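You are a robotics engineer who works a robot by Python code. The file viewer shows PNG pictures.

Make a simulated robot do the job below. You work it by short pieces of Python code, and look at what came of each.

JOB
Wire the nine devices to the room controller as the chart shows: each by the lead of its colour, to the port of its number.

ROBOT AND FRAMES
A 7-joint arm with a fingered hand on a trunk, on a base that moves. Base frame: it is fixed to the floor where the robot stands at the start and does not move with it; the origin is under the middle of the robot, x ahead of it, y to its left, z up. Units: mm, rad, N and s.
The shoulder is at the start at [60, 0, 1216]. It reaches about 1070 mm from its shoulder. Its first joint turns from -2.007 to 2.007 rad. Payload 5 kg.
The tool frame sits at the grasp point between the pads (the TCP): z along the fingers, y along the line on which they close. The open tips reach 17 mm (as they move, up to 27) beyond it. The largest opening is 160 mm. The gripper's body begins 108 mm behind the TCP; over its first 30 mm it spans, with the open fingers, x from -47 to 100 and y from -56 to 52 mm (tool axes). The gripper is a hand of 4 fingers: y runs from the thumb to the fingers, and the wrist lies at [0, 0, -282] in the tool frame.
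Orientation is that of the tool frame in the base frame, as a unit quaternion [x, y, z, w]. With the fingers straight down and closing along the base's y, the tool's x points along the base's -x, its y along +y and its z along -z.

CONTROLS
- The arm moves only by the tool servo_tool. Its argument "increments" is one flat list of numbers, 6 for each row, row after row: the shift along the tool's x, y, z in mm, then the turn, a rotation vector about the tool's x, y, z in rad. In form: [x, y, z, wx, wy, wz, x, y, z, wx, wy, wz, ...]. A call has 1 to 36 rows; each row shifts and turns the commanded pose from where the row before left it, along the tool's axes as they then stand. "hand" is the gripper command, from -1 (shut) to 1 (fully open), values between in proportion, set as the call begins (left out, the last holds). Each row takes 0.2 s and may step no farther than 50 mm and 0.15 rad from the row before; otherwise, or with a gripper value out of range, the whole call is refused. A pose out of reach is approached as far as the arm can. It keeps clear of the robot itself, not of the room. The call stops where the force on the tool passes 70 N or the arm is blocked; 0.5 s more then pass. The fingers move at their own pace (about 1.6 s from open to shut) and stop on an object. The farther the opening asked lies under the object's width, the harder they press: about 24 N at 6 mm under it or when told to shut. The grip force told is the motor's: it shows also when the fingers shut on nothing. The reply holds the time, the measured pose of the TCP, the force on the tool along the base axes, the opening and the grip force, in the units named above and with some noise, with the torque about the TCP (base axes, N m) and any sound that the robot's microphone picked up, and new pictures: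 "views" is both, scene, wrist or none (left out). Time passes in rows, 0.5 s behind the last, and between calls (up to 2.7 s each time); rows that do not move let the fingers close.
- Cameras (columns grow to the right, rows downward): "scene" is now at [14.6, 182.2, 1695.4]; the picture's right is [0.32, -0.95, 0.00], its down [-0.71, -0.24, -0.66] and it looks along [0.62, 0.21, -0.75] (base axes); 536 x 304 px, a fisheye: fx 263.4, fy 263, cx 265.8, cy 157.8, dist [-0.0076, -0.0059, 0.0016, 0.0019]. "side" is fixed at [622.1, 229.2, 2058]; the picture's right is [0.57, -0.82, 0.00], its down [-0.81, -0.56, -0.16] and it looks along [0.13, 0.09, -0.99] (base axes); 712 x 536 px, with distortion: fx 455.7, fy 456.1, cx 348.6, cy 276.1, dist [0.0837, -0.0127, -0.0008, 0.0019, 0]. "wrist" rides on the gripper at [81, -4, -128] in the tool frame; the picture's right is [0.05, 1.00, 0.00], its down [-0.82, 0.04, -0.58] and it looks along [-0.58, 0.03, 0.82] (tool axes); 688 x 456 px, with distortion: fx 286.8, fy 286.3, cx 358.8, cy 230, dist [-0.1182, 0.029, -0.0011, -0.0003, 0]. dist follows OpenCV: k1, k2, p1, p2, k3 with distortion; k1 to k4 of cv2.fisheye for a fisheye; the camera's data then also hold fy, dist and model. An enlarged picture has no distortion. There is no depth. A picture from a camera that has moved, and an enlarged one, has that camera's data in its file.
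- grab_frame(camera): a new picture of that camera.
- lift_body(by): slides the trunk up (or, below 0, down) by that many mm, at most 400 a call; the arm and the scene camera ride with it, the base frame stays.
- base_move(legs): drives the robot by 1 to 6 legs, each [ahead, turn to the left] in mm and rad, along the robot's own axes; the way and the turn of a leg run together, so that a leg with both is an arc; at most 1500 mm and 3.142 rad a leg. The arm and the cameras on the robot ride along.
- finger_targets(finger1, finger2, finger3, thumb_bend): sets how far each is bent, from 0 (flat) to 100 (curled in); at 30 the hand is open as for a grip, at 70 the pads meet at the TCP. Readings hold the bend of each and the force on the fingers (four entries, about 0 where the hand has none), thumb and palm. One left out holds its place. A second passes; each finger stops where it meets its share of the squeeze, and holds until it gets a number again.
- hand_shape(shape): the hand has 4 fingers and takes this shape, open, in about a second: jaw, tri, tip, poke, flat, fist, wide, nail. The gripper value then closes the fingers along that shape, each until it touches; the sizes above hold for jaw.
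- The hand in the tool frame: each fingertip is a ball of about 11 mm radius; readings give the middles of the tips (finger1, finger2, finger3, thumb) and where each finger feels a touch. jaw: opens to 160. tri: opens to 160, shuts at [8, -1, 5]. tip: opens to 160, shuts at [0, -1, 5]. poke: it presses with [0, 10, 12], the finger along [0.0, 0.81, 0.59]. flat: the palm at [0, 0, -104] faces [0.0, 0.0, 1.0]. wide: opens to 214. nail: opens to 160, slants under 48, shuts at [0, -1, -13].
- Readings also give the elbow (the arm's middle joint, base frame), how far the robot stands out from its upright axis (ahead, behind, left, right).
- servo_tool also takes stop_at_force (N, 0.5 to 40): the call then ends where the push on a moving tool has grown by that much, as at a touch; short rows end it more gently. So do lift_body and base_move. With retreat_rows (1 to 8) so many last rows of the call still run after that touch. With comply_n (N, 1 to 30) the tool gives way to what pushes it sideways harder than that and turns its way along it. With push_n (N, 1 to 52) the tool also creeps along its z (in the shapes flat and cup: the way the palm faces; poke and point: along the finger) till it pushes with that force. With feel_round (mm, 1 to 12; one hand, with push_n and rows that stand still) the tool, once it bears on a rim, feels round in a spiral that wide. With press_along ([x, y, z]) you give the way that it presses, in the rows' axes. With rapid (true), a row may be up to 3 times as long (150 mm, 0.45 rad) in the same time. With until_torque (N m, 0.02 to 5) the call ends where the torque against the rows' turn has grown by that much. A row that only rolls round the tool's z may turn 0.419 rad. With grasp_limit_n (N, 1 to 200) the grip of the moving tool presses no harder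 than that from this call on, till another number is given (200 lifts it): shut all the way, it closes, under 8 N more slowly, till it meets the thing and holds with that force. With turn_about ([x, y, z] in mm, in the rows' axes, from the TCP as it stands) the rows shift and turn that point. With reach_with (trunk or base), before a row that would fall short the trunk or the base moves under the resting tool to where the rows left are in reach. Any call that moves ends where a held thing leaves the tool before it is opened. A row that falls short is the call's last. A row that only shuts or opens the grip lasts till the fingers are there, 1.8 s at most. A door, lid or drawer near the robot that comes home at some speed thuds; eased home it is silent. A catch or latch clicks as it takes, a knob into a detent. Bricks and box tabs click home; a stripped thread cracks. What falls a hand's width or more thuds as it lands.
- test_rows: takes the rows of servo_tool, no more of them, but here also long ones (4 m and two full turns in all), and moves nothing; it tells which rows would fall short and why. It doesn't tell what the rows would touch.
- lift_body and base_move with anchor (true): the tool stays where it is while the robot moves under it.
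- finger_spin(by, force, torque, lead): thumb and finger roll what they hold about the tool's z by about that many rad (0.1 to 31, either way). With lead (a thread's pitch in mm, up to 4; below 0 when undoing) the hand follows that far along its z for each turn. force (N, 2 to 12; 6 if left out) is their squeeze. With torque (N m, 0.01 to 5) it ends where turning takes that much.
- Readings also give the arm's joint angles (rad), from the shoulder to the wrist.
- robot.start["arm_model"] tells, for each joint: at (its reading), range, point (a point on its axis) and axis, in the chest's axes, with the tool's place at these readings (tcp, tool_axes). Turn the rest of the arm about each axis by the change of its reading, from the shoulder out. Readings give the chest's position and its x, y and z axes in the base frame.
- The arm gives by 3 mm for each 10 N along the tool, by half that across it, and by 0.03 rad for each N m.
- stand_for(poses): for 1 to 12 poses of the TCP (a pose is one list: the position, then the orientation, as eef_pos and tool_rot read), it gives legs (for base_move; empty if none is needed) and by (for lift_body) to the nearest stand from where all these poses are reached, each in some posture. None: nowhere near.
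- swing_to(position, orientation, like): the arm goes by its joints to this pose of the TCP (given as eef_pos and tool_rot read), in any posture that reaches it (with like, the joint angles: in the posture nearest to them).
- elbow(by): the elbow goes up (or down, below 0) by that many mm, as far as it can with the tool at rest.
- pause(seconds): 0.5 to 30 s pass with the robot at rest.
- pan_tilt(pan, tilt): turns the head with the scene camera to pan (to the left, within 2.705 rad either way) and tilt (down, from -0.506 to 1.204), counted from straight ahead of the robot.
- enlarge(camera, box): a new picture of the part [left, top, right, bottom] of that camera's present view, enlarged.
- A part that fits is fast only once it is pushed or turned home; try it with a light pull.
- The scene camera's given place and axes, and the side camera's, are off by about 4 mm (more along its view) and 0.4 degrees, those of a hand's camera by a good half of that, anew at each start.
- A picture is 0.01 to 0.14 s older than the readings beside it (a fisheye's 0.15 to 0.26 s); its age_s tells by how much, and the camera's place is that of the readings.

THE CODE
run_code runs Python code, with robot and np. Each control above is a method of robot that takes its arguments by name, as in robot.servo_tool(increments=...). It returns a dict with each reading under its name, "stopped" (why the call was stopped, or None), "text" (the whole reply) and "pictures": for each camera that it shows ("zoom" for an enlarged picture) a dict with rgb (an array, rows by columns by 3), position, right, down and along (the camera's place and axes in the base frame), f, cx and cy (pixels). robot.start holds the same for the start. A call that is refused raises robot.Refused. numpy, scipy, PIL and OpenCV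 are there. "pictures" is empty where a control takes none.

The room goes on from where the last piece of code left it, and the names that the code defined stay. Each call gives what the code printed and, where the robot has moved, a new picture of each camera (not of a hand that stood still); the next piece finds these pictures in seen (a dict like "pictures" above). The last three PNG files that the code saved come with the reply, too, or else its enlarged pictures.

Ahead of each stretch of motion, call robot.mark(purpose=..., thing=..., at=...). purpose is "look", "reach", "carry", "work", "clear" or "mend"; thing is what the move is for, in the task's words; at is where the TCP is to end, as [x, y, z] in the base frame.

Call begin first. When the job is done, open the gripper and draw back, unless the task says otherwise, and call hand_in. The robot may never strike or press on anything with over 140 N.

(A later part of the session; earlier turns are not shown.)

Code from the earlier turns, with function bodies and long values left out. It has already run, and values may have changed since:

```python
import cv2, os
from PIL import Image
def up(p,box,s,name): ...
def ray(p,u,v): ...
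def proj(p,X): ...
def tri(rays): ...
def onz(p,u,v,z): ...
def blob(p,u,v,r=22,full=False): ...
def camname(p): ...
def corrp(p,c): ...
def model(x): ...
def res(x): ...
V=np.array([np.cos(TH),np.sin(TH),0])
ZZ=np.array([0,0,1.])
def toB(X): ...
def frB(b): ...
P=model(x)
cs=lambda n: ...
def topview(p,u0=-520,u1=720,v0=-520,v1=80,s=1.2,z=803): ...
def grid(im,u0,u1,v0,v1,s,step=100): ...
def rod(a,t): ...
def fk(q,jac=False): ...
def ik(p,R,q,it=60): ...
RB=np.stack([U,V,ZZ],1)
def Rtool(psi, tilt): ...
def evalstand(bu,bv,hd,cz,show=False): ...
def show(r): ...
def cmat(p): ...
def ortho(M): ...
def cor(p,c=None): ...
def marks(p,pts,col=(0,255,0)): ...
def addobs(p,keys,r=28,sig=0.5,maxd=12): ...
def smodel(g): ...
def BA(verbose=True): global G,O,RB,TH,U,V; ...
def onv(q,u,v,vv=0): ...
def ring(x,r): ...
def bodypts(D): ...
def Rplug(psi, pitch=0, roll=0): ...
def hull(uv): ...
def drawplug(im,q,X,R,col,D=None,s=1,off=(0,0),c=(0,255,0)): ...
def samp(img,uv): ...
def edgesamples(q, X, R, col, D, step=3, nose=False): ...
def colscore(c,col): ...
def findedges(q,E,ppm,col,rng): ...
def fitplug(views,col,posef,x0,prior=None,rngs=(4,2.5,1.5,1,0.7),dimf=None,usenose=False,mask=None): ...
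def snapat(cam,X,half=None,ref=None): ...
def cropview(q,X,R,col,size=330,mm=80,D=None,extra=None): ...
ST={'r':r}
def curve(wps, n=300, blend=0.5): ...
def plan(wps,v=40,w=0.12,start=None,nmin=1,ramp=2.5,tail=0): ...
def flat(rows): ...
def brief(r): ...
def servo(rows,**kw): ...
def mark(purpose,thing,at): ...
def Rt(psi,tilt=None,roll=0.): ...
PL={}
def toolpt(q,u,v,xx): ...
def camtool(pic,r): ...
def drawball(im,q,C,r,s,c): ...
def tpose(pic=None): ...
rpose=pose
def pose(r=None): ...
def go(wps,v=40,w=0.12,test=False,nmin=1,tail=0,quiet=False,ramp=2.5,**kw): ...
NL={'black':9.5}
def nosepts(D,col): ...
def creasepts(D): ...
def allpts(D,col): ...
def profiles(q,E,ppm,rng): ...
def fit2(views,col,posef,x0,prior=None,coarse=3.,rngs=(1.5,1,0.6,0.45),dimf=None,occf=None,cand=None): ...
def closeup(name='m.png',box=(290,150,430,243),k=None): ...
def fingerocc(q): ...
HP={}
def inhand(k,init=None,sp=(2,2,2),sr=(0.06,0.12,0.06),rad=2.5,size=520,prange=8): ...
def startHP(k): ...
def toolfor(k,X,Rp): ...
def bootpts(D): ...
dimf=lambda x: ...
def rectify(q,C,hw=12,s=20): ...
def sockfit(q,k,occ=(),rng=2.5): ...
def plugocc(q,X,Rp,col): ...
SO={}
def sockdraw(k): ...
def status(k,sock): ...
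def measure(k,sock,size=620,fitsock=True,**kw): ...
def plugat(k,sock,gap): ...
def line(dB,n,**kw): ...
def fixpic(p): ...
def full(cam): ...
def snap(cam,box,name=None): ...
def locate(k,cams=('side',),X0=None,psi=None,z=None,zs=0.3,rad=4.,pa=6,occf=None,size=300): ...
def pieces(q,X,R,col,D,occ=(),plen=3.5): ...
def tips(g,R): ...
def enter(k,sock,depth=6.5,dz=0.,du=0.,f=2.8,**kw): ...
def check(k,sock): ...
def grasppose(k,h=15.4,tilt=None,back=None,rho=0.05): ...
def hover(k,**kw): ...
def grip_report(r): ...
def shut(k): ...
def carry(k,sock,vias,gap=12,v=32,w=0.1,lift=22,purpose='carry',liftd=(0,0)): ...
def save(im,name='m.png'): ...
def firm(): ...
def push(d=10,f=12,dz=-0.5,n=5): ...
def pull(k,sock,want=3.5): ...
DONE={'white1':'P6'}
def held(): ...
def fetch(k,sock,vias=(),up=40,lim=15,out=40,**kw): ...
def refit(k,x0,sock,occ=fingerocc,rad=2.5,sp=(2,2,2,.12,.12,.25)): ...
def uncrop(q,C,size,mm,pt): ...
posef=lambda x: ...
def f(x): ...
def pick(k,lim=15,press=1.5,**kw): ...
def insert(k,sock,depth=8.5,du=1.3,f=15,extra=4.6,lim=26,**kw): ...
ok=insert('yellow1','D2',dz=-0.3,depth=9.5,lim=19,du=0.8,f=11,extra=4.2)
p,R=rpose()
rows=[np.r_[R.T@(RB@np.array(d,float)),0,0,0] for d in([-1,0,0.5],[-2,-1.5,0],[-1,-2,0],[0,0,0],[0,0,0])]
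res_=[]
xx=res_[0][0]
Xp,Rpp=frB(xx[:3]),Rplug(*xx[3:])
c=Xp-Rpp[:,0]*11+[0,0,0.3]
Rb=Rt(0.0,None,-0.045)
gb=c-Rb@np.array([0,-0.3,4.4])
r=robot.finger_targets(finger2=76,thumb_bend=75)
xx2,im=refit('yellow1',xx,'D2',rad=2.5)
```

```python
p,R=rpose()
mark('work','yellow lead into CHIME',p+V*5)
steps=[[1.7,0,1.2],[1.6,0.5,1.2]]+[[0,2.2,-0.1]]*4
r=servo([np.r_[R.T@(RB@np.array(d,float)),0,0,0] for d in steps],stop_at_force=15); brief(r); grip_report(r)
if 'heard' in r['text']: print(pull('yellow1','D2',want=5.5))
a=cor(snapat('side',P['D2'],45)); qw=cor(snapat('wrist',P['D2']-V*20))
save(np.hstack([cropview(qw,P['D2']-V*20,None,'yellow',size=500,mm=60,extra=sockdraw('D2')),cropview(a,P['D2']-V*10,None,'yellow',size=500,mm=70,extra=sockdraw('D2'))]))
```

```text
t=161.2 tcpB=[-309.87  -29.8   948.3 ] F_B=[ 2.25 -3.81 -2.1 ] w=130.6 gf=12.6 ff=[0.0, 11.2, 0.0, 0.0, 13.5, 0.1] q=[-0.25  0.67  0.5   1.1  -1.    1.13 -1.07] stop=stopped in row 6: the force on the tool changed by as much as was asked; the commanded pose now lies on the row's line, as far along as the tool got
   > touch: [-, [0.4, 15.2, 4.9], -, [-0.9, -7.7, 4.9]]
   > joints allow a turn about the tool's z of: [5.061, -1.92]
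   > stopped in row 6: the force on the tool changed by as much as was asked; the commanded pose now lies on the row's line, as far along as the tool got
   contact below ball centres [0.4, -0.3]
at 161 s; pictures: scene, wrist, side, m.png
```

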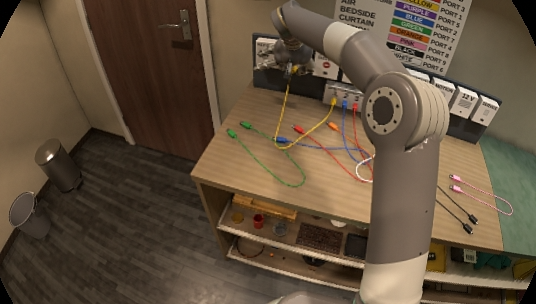

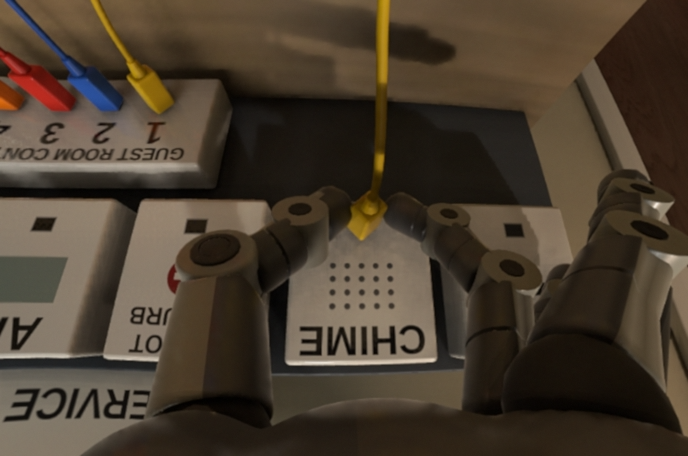

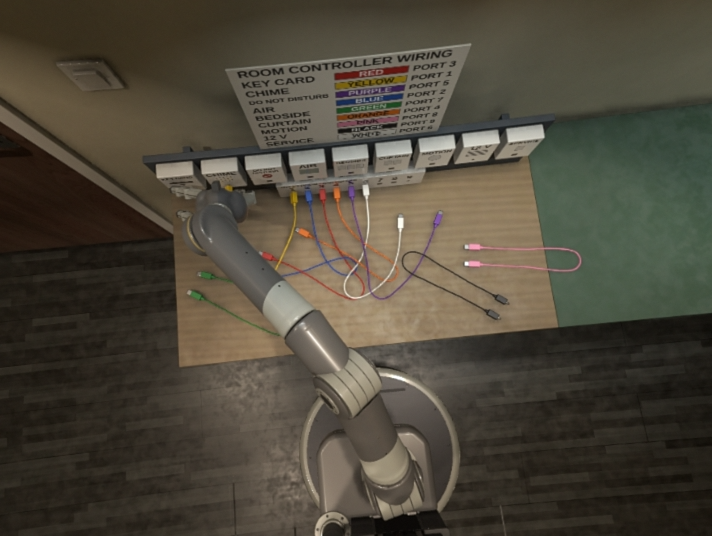

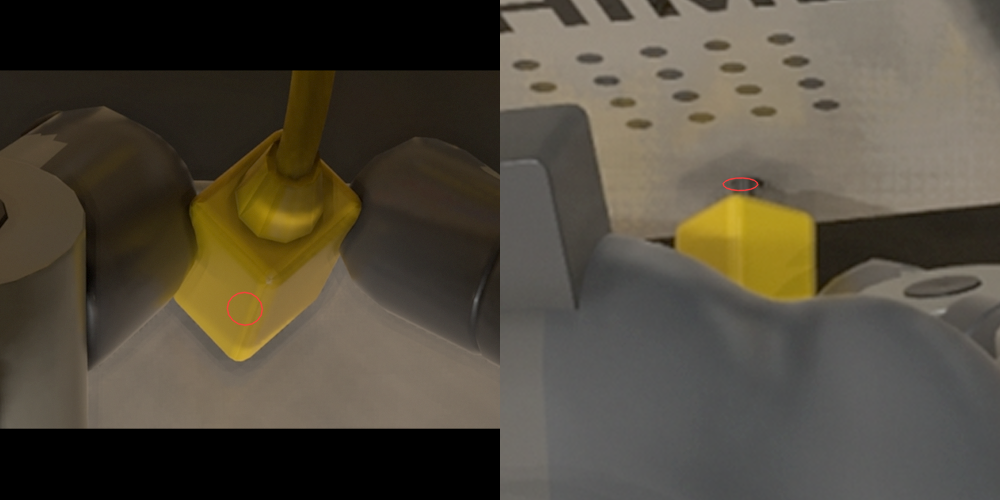

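```python
def refit2(k,x0,sock,sp=(2,2,2,.12,.12,.25)):
    posef=lambda x:(frB(x[:3]),Rplug(x[3],x[4],x[5]))
    xx,im=refit(k,x0,sock,rad=2.5,sp=sp); X,Rp=posef(xx)
    a=cor(snapat('side',X,45))
    return xx,np.hstack([im,cropview(a,X,Rp,k[:-1],size=600,mm=70,extra=sockdraw(sock))])
x0=xx2.copy(); x0[:3]=[-314.5,-20.5,946]; x0[3]=np.radians(-4); x0[4]=np.radians(-1); x0[5]=np.radians(-45)
xx3,im=refit2('yellow1',x0,'D2'); save(im); print(toB(SO['D2']),ST['r']['fingertips'],ST['r']['moment'])
```

```text
[-313.15  -19.99  945.69] [ -0.94  -1.83 -43.34] ok 0.96 tip [ 0.23  9.37 -0.61]
[-312.9    -0.38  945.38] [[29.9, 125.0, -15.7], [-0.7, 21.8, 5.4], [-29.8, 124.4, -15.2], [0.5, -15.9, 4.0]] [-0.03, 0.03, 0.01]
at 161 s; pictures: m.png
```

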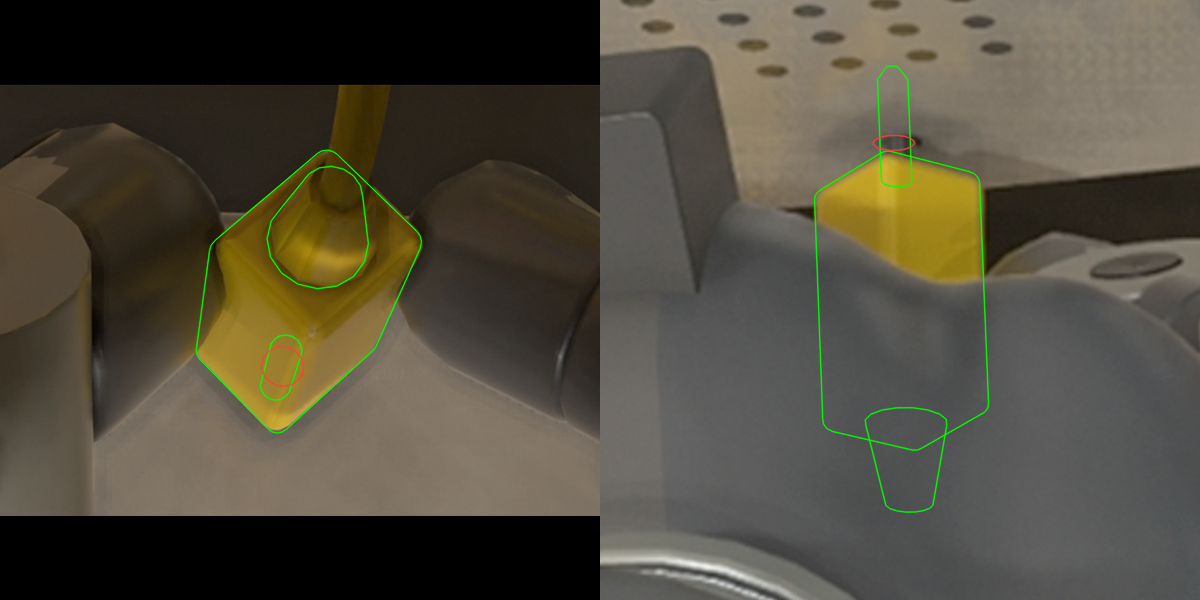

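```python
p,R=rpose()
steps=[[1.3,0,-1.5]]+[[0.1,2.1,-0.3]]*5
r=servo([np.r_[R.T@(RB@np.array(d,float)),0,0,0] for d in steps],stop_at_force=20); brief(r); grip_report(r)
if 'heard' in r['text']: print(pull('yellow1','D2',want=5.5))
x0=xx3.copy(); x0[1]+=3
xx4,im=refit2('yellow1',x0,'D2'); save(im)
```

```text
t=162.8 tcpB=[-307.95  -24.85  946.7 ] F_B=[  1.92 -13.19   2.  ] w=130.3 gf=13.3 ff=[0.1, 12.1, 0.0, 0.1, 14.7, 0.0] q=[-0.24  0.68  0.5   1.09 -1.    1.12 -1.08] stop=None
   > touch: [-, [0.8, 15.2, 4.2], -, [-1.4, -5.8, 4.1]]
   > joints allow a turn about the tool's z of: [5.061, -1.92]
   > heard: snap
   contact below ball centres [0.5, -1.4]
t=163.9 tcpB=[-308.85  -26.04  946.7 ] F_B=[-0.51  3.22  2.2 ] w=130.0 gf=11.5 ff=[0.1, 12.3, 0.0, 0.0, 11.3, 0.0] q=[-0.24  0.67  0.49  1.11 -1.    1.1  -1.06] stop=None
   > mean force: [0.17, 1.92, 2.97]
   > touch: [-, [0.1, 15.9, 5.0], -, [-1.7, -6.4, 3.3]]
   > joints allow a turn about the tool's z of: [5.061, -1.92]
   PULL 1.4 N, moved -1.2
False
[-313.19  -16.23  944.93] [  0.14   0.66 -42.22] ok 0.96 tip [-0.36 13.15 -0.12]
at 164 s; pictures: scene, wrist, side, m.png
```

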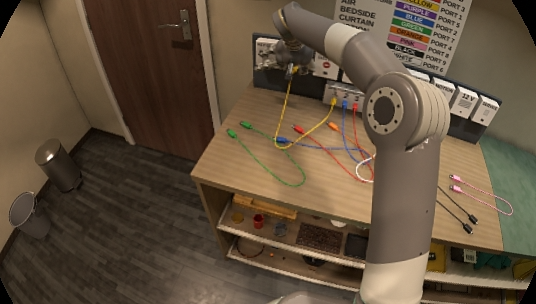

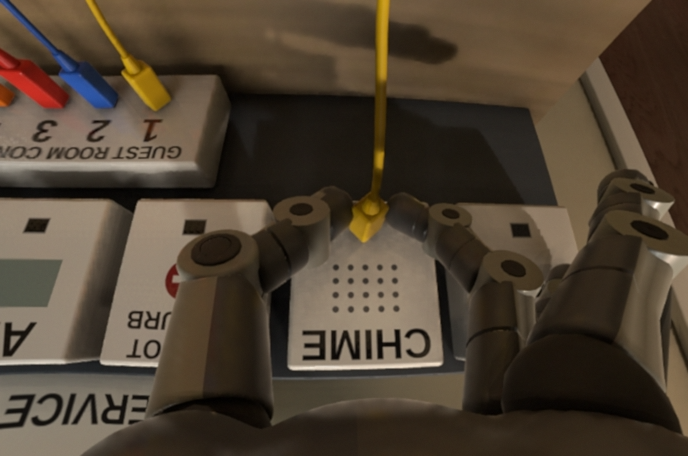

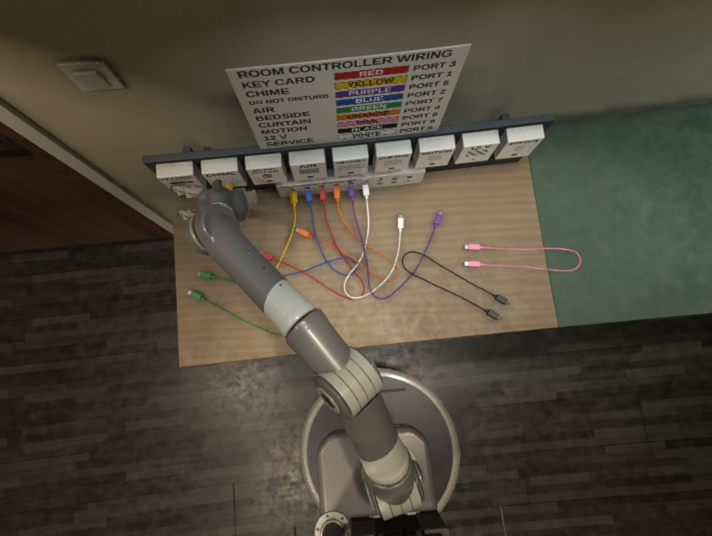

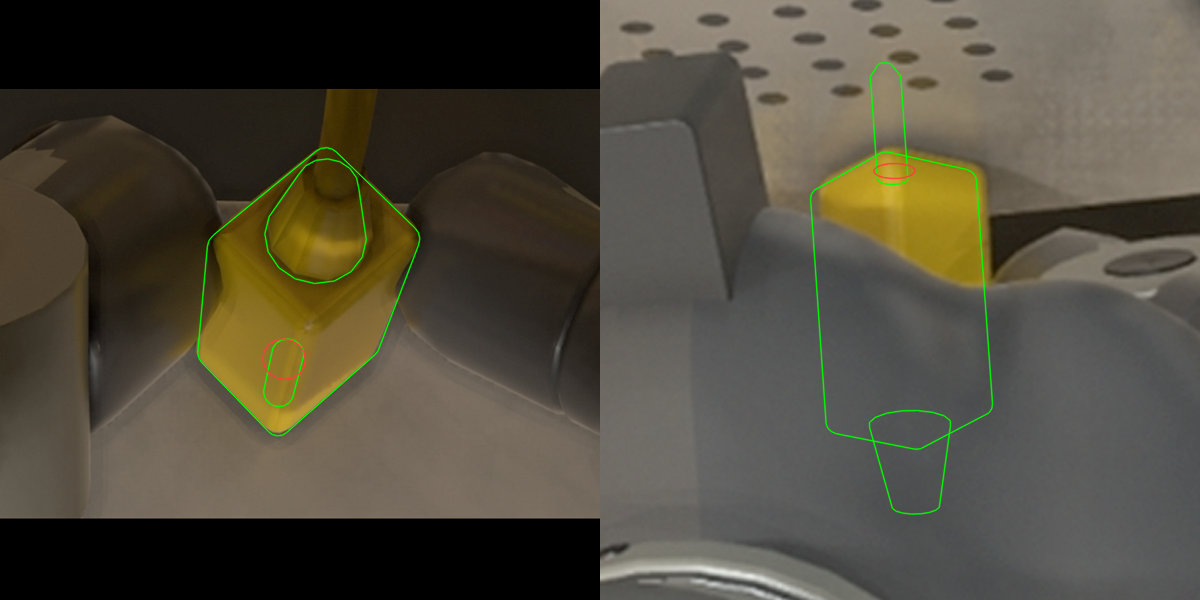

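```python
import inspect
DONE['yellow1']='D2'
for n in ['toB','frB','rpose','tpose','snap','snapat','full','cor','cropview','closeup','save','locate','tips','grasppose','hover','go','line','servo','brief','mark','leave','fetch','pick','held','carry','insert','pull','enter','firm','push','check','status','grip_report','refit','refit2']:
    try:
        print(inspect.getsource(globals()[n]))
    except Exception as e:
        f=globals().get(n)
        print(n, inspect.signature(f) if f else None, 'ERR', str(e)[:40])
```

```text
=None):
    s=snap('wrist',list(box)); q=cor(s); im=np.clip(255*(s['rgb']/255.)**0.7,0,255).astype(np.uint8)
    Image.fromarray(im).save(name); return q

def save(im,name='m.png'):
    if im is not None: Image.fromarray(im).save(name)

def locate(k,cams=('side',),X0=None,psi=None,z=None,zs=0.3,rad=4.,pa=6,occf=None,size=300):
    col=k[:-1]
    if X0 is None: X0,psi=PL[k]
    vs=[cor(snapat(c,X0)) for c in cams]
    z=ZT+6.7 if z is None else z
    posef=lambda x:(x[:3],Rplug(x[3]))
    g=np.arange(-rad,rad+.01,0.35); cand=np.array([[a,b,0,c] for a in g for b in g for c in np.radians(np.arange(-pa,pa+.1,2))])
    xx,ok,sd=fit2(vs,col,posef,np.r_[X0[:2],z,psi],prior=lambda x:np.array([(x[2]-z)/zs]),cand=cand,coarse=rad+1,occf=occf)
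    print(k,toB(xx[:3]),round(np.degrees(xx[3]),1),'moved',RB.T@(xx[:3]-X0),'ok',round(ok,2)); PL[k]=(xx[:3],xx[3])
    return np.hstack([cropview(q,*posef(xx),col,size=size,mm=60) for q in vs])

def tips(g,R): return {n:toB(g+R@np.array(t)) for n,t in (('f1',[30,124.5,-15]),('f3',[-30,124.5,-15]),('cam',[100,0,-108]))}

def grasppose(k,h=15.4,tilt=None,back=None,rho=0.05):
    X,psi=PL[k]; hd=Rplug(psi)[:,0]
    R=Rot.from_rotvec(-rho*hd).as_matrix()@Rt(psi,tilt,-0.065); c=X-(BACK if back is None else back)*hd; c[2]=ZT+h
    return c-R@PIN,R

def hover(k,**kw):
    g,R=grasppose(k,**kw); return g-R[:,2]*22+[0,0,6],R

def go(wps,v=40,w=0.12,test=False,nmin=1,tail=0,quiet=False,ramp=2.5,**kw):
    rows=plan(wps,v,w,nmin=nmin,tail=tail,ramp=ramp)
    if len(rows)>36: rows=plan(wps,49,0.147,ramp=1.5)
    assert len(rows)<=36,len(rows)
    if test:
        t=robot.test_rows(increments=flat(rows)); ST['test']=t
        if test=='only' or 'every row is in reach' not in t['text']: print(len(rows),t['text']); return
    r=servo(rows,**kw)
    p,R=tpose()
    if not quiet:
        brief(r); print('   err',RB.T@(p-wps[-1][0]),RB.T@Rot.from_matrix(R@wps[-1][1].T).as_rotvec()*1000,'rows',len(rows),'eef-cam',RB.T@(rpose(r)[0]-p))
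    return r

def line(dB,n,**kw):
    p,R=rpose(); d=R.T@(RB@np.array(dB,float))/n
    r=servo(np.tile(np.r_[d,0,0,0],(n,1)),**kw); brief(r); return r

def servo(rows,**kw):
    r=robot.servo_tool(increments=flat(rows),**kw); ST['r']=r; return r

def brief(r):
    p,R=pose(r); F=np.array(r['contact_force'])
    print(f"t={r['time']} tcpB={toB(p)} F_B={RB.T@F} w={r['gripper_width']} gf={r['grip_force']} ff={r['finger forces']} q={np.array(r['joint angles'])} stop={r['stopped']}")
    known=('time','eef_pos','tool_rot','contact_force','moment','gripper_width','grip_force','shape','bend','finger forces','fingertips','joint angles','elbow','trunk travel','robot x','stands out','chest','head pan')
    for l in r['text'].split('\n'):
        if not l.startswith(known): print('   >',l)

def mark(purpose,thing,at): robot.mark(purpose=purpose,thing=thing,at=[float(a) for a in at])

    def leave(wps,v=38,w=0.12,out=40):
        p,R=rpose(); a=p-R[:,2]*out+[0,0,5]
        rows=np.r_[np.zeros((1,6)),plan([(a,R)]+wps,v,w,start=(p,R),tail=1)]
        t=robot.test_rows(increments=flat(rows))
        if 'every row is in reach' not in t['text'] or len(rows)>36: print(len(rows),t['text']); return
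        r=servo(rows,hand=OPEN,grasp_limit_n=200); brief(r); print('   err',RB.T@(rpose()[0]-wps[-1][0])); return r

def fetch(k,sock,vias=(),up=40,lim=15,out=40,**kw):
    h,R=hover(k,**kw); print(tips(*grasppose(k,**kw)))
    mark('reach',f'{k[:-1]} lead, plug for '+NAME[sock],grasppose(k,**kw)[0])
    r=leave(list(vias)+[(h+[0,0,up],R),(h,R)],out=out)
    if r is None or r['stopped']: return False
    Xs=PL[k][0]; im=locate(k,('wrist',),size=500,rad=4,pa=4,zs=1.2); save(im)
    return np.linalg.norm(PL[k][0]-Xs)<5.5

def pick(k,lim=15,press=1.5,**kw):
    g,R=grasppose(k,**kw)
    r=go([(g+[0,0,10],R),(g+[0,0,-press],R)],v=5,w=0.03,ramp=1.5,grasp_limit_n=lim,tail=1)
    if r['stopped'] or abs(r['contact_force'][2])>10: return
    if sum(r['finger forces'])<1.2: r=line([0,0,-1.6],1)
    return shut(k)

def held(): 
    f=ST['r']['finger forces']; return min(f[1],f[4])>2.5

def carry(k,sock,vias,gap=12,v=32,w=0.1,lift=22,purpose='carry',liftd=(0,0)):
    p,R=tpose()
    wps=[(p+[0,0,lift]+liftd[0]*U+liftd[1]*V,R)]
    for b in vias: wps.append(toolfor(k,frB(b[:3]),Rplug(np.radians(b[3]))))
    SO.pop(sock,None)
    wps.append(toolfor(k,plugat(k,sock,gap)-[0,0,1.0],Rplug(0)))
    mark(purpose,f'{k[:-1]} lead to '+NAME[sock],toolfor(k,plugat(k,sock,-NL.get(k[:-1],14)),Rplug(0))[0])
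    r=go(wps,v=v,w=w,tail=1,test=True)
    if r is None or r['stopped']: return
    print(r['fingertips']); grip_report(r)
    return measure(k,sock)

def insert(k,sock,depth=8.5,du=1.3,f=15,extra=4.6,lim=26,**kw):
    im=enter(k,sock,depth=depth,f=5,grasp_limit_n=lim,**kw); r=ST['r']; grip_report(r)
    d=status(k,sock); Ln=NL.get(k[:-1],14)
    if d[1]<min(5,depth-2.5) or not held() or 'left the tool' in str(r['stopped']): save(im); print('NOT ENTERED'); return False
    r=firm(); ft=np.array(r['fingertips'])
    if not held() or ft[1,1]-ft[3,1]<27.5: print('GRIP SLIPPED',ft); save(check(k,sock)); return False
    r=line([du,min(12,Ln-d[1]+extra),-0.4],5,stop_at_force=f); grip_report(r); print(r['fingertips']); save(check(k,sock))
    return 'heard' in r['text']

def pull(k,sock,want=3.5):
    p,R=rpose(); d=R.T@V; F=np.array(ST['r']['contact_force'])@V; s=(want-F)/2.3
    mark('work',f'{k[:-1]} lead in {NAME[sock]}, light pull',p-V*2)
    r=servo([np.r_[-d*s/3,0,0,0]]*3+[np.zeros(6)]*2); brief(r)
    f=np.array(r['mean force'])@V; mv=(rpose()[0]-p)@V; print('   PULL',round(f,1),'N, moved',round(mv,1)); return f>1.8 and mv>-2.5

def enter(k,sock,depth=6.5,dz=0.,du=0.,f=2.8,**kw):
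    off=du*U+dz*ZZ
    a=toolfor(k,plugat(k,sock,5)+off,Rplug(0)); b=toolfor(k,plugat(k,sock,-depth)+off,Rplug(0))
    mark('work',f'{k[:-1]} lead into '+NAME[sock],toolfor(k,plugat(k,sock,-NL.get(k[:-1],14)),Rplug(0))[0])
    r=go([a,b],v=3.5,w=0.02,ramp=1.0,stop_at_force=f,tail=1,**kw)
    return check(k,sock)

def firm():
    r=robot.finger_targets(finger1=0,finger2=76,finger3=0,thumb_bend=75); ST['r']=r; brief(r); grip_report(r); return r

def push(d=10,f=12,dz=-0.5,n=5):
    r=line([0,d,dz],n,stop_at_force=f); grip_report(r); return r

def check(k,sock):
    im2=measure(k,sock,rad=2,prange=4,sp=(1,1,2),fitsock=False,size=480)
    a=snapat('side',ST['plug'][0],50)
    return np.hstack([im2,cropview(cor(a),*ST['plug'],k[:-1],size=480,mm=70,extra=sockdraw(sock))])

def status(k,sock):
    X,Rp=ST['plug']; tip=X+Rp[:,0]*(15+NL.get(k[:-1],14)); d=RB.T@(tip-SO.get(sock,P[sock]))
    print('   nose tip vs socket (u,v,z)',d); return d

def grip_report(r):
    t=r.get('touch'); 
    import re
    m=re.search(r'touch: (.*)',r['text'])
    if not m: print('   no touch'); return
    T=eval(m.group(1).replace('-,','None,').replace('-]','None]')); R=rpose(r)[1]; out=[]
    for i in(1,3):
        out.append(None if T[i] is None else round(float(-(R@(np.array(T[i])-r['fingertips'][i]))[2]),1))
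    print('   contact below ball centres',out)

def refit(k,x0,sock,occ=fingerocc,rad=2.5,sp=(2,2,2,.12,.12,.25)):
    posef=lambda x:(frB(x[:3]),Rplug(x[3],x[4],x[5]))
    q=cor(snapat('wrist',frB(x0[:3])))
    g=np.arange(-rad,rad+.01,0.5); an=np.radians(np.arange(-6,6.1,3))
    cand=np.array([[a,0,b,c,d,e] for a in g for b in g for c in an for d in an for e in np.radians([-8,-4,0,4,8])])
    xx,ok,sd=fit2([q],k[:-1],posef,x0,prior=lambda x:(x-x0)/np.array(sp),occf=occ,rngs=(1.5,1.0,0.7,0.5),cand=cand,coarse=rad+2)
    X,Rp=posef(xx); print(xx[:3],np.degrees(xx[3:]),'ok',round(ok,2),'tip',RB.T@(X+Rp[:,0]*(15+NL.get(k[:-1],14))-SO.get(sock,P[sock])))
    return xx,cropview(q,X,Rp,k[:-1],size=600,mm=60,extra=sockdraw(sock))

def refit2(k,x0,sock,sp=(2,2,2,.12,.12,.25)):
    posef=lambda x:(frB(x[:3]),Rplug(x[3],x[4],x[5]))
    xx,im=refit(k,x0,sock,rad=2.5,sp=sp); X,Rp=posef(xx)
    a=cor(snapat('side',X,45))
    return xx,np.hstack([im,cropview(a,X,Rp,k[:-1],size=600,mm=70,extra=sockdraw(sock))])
at 164 s; pictures: none, as the robot has not moved
```

```python
s=robot.grab_frame(camera='side')['pictures']['side']
Image.fromarray(s['rgb']).resize((1424,1072),Image.LANCZOS).save('side.png')
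print({k:(toB(v[0]).round(1),round(np.degrees(v[1]),1)) for k,v in PL.items()})
print({k:toB(v).round(1) for k,v in P.items()})
print({k:(RB.T@(v[0]),) for k,v in []})
print(HP.keys(), HP.get('yellow1'))
print(ST['r']['text'])
```

```text
{'yellow1': (array([-366.4,  -66. ,  807. ]), np.float64(-20.4)), 'yellow2': (array([-317.6,  -85.4,  805.4]), np.float64(-0.2)), 'green1': (array([-427.4, -214.8,  807. ]), np.float64(48.1)), 'green2': (array([-454.5, -254. ,  807. ]), np.float64(51.2)), 'blue1': (array([-294. , -228.8,  807. ]), np.float64(94.6)), 'blue2': (array([-293.9, -276.3,  806.5]), np.float64(96.3)), 'red1': (array([-210. , -130.1,  806.6]), np.float64(68.1)), 'red2': (array([-251.5, -163.3,  807. ]), np.float64(61.9)), 'orange1': (array([-114.2,  -69.5,  806.3]), np.float64(54.3)), 'orange2': (array([-145.3, -108.8,  807. ]), np.float64(52.7)), 'white1': (array([ 51.1, -44.9, 807.2]), np.float64(-9.3)), 'white2': (array([ 126.5, -110.3,  807. ]), np.float64(-12.9)), 'purple1': (array([ 238.9, -115. ,  807. ]), np.float64(-16.6)), 'purple2': (array([-39.1, -42.9, 806.4]), np.float64(27.6)), 'pink1': (array([ 320.9, -199.7,  807. ]), np.float64(81.8)), 'pink2': (array([ 313.8, -247.3,  807. ]), np.float64(81.5)), 'black1': (array([ 371.8, -351.6,  807. ]), np.float64(-126.6)), 'black2': (array([ 345.2, -387. ,  807. ]), np.float64(-126.5))}
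{'P1': array([-160. ,    0. ,  845.2]), 'D1': array([-416. ,   -0.4,  945.4]), 'P2': array([-120. ,   -0. ,  845.2]), 'D2': array([-312. ,   -0.4,  945.4]), 'P3': array([-80. ,   0. , 845.2]), 'D3': array([-208. ,   -0.4,  945.4]), 'P4': array([-40. ,  -0. , 845.2]), 'D4': array([-104. ,   -0.4,  945.4]), 'P5': array([  0. ,   0. , 845.2]), 'D5': array([ -0. ,  -0.4, 945.4]), 'P6': array([ 40. ,   0. , 845.2]), 'D6': array([104. ,  -0.4, 945.4]), 'P7': array([ 80. ,   0. , 845.2]), 'D7': array([208. ,  -0.4, 945.4]), 'P8': array([120. ,   0. , 845.2]), 'D8': array([312. ,  -0.4, 945.4]), 'P9': array([160. ,  -0. , 845.2]), 'D9': array([416. ,  -0.4, 945.4]), 'yellow1': array([-367.9,  -70.9,  806.9]), 'yellow2': array([-320.1,  -88.2,  806.9]), 'green1': array([-433.3, -214.8,  806.9]), 'green2': array([-458.6, -254.8,  806.9]), 'blue1': array([-297.6, -230.1,  806.9]), 'blue2': array([-293. , -277.4,  806.9]), 'red1': array([-210.4, -132.2,  806.9]), 'red2': array([-253.9, -165.1,  806.9]), 'orange1': array([-114.9,  -73. ,  806.9]), 'orange2': array([-146.1, -109.1,  806.9]), 'white1': array([ 76.2, -95.1, 806.9]), 'white2': array([ 121.2, -115.5,  806.9]), 'purple1': array([ 236.6, -117.3,  806.9]), 'purple2': array([ 281.8, -133.1,  806.9]), 'pink1': array([ 320.7, -201.4,  806.9]), 'pink2': array([ 313.2, -249. ,  806.9]), 'black1': array([ 371.1, -353.4,  806.9]), 'black2': array([ 342.5, -391.9,  806.9])}
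{}
dict_keys(['white1', 'purple2', 'orange1', 'red1', 'blue2', 'yellow2', 'yellow1']) (array([-1.69,  0.1 , 17.23]), array([[-0.88, -0.11, -0.46],
       [-0.09,  0.99, -0.06],
       [ 0.46, -0.01, -0.89]]))
time: 163.9
eef_pos: [773.4, 706.0, 946.7]
tool_rot: [-0.339, 0.893, 0.124, 0.269]
contact_force: [2.1, 2.5, 2.2]
mean force: [0.17, 1.92, 2.97]
moment: [0.04, -0.01, 0.05]
gripper_width: 130.0
grip_force: 11.5
shape: fingers
bend: [2.0, 64.0, 1.0, 68.0]
finger forces: [0.1, 12.3, 0.0, 0.0, 11.3, 0.0]
fingertips: [[29.9, 125.0, -15.7], [0.5, 22.7, 4.2], [-29.8, 124.4, -15.2], [0.5, -15.9, 4.0]]
touch: [-, [0.1, 15.9, 5.0], -, [-1.7, -6.4, 3.3]]
joint angles: [-0.239, 0.672, 0.494, 1.11, -0.998, 1.105, -1.059]
elbow: [578.0, 206.4, 1198.4]
joints allow a turn about the tool's z of: [5.061, -1.92]
trunk travel left (down, up): [-525.0, 465.0]
robot x, y, heading: [389.4, -59.9, 0.705]
stands out: [817.0, 302.0, 477.0, 345.0]
chest position: [388.2, -61.4, 916.8]
chest axes: [[0.7648, 0.6442, -0.0001], [-0.6442, 0.7648, -0.0002], [0.0, 0.0002, 1.0]]
head pan, tilt: [0.33, 0.853]
at 164 s; pictures: side.png
```

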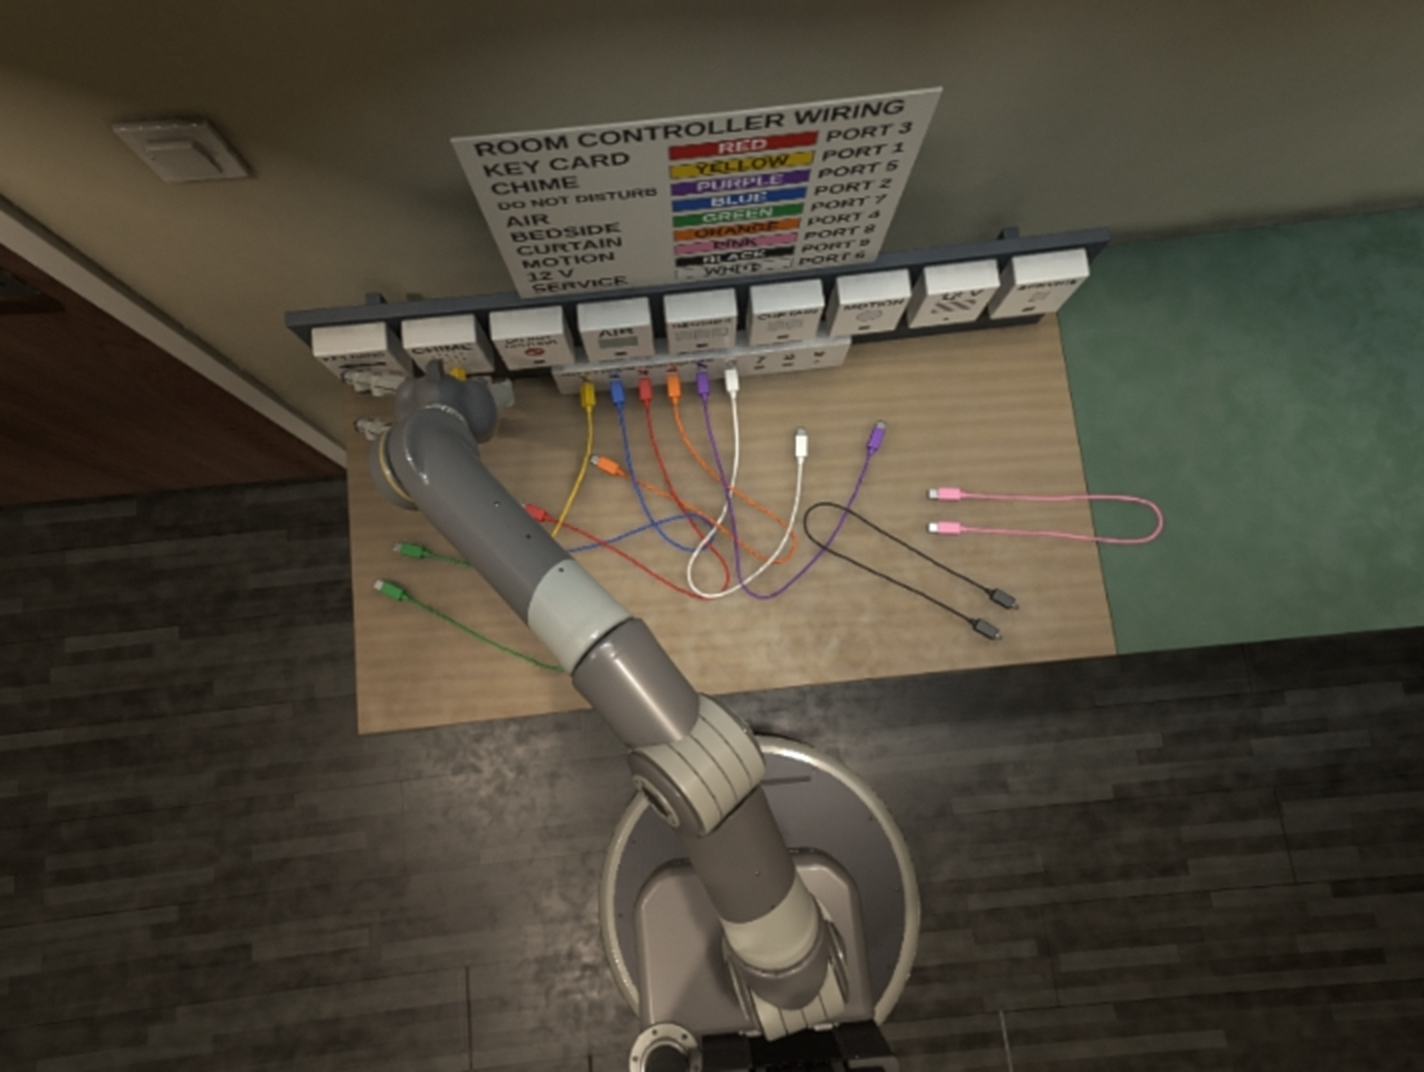

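```python
a=snap('side',[170,150,400,350]); Image.fromarray(np.clip(255*(a['rgb']/255.)**0.75,0,255).astype(np.uint8)).resize((1150,1000),Image.LANCZOS).save('a.png')
b=full('scene'); Image.fromarray(np.clip(255*(b['rgb']/255.)**0.75,0,255).astype(np.uint8)).resize((1608,912),Image.LANCZOS).save('b.png')
c=full('wrist'); Image.fromarray(np.clip(255*(c['rgb']/255.)**0.75,0,255).astype(np.uint8)).resize((1376,912),Image.LANCZOS).save('c.png')
```

```text
at 164 s; pictures: a.png, b.png, c.png
```

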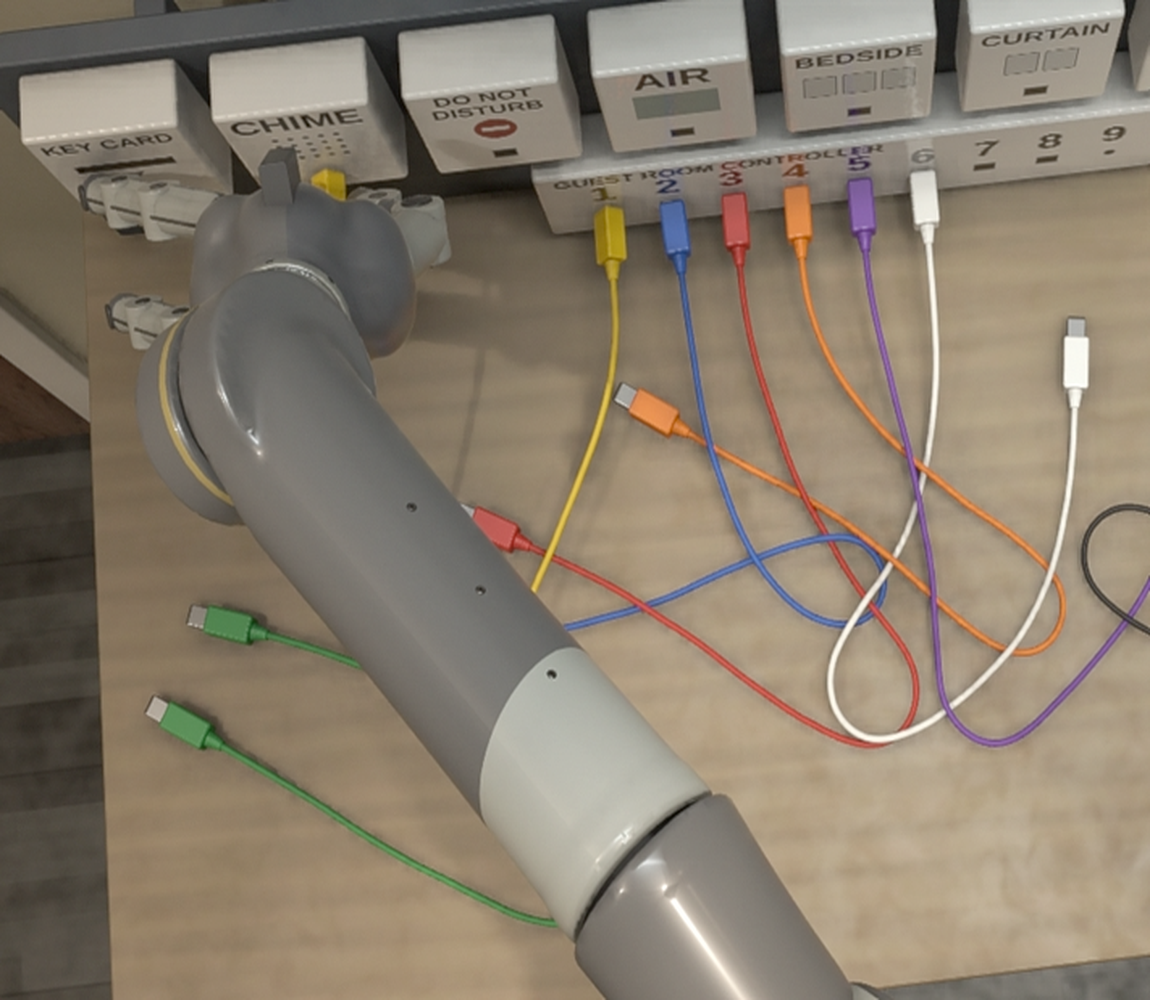

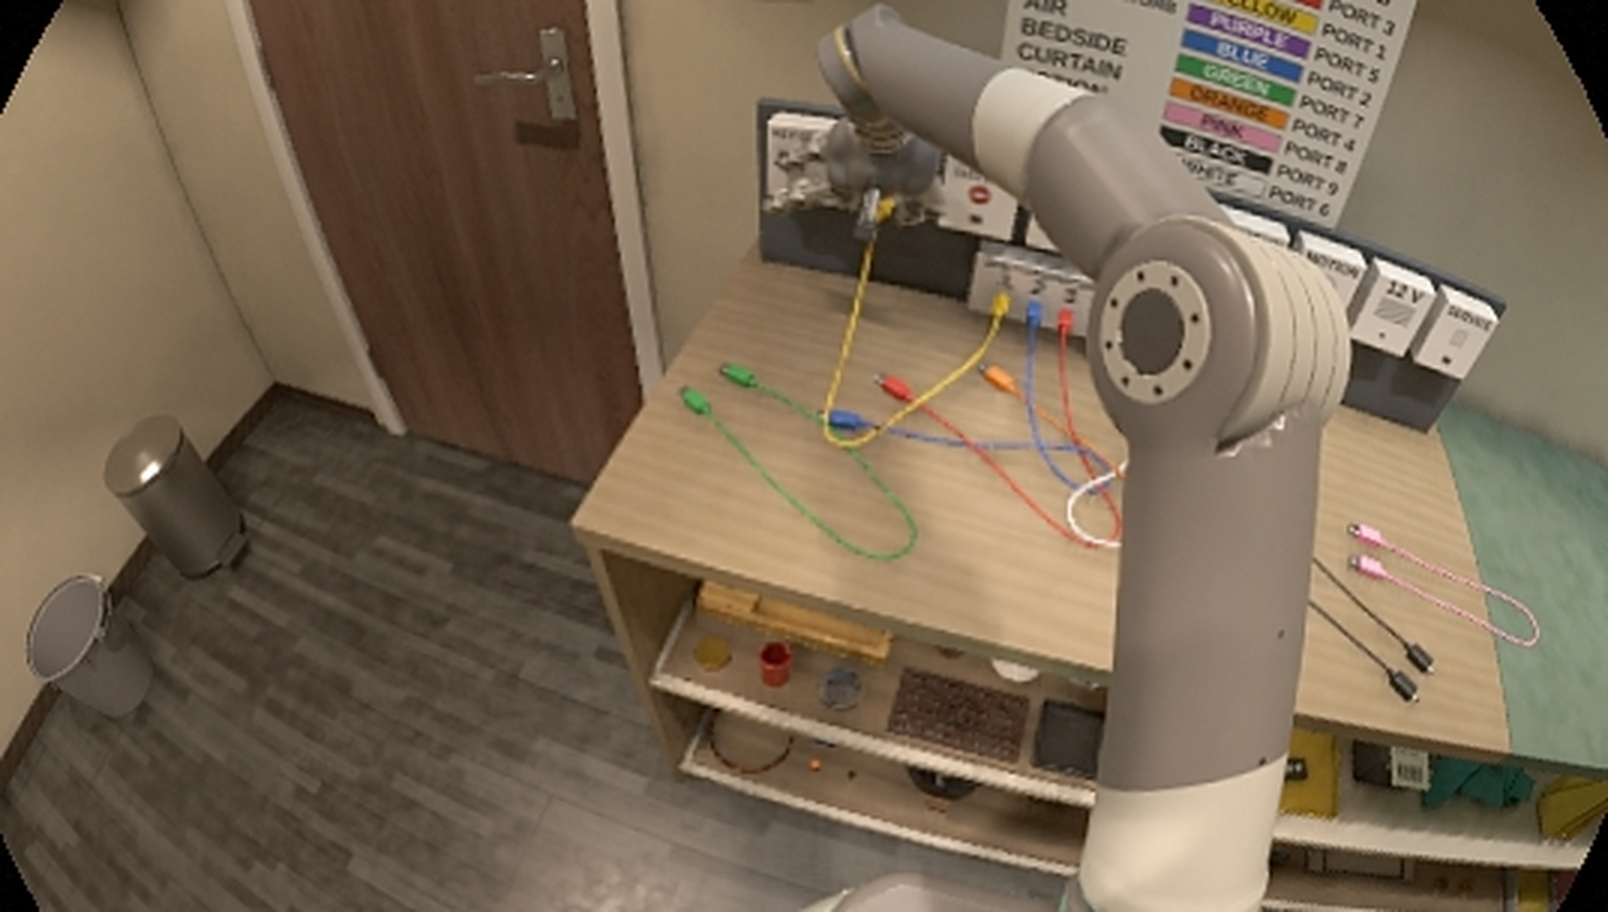

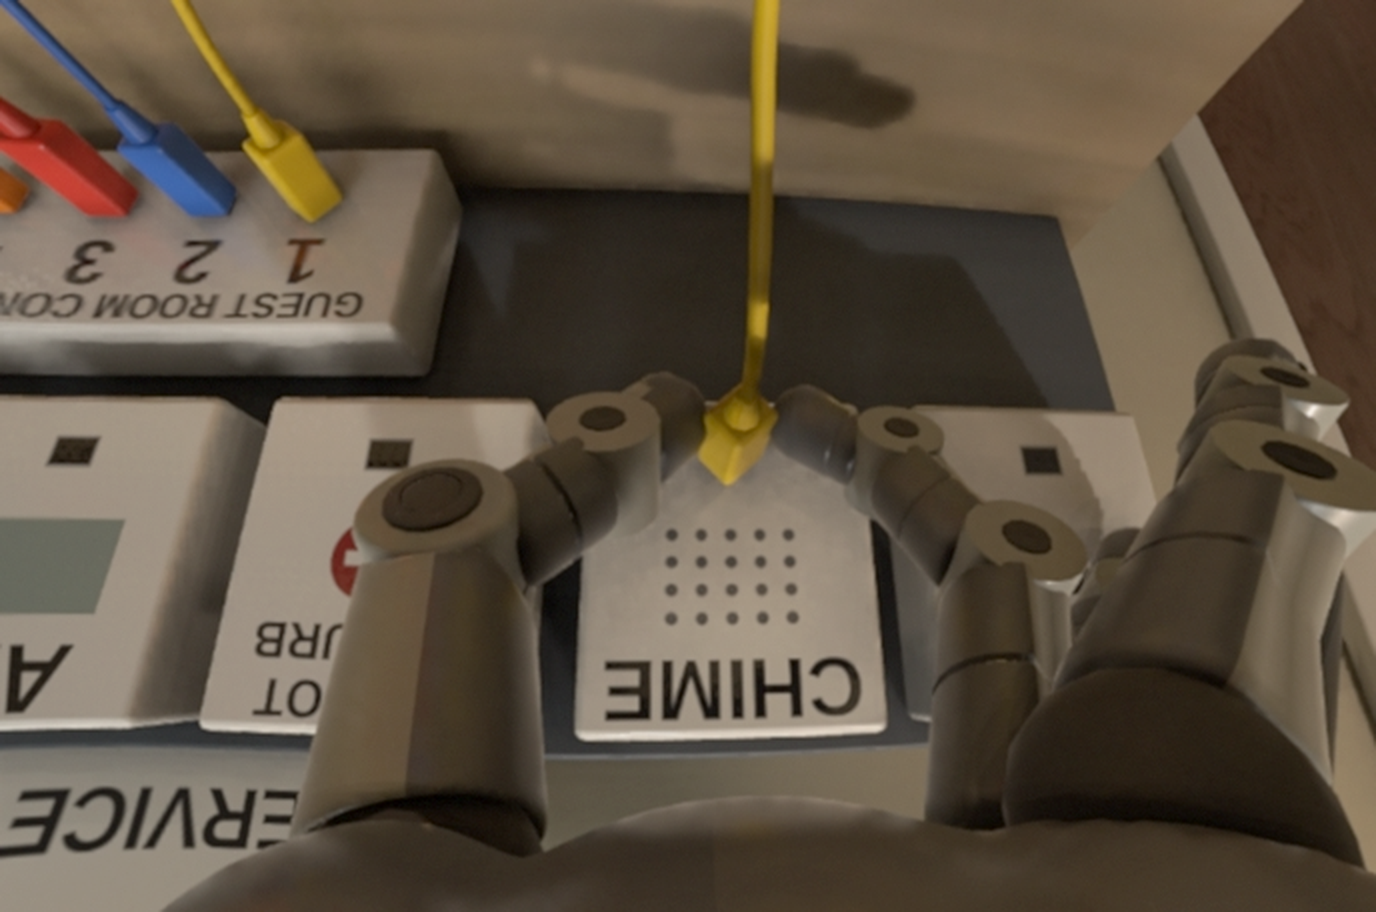

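```python
def topview(cam,u0,u1,v0,v1,z=803.,s=2.5,grid=50):
    f=full(cam); cs=frB(np.array([[u0,v0,z],[u0,v1,z],[u1,v0,z],[u1,v1,z]])); uv=proj(cor(f),cs); H,W=f['rgb'].shape[:2]
    lo=np.maximum(uv.min(0)-4,0); hi=np.minimum(uv.max(0)+4,[W,H])
    q=cor(snap(cam,[float(lo[0]),float(lo[1]),float(hi[0]),float(hi[1])]))
    uu,vv=np.meshgrid(np.arange(u0,u1,1/s),np.arange(v1,v0,-1/s))
    X=frB(np.stack([uu,vv,np.full_like(uu,z)],-1).reshape(-1,3)); m=proj(q,X).reshape(*uu.shape,2).astype(np.float32)
    im=cv2.remap(q['rgb'],m[...,0],m[...,1],cv2.INTER_CUBIC); im=np.clip(255*(im/255.)**0.75,0,255).astype(np.uint8)
    for u in np.arange(np.ceil(u0/grid)*grid,u1,grid):
        for v in np.arange(np.ceil(v0/grid)*grid,v1,grid):
            c=(int((u-u0)*s),int((v1-v)*s)); cv2.drawMarker(im,c,(0,255,255),cv2.MARKER_CROSS,7,1)
        cv2.putText(im,str(int(u)),(int((u-u0)*s)-15,12),0,0.4,(0,255,255),1)
    for v in np.arange(np.ceil(v0/grid)*grid,v1,grid): cv2.putText(im,str(int(v)),(0,int((v1-v)*s)+4),0,0.4,(0,255,255),1)
    return im
save(topview('scene',-500,-50,-400,0),'a.png'); save(topview('side',-500,50,-400,0),'b.png')
print(tips(*grasppose('red2')))
```

```text
{'f1': array([-264.57, -297.01,  815.51]), 'f3': array([-308.98, -275.21,  849.45]), 'cam': array([-110.75, -233.4 ,  852.15])}
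at 164 s; pictures: a.png, b.png
```

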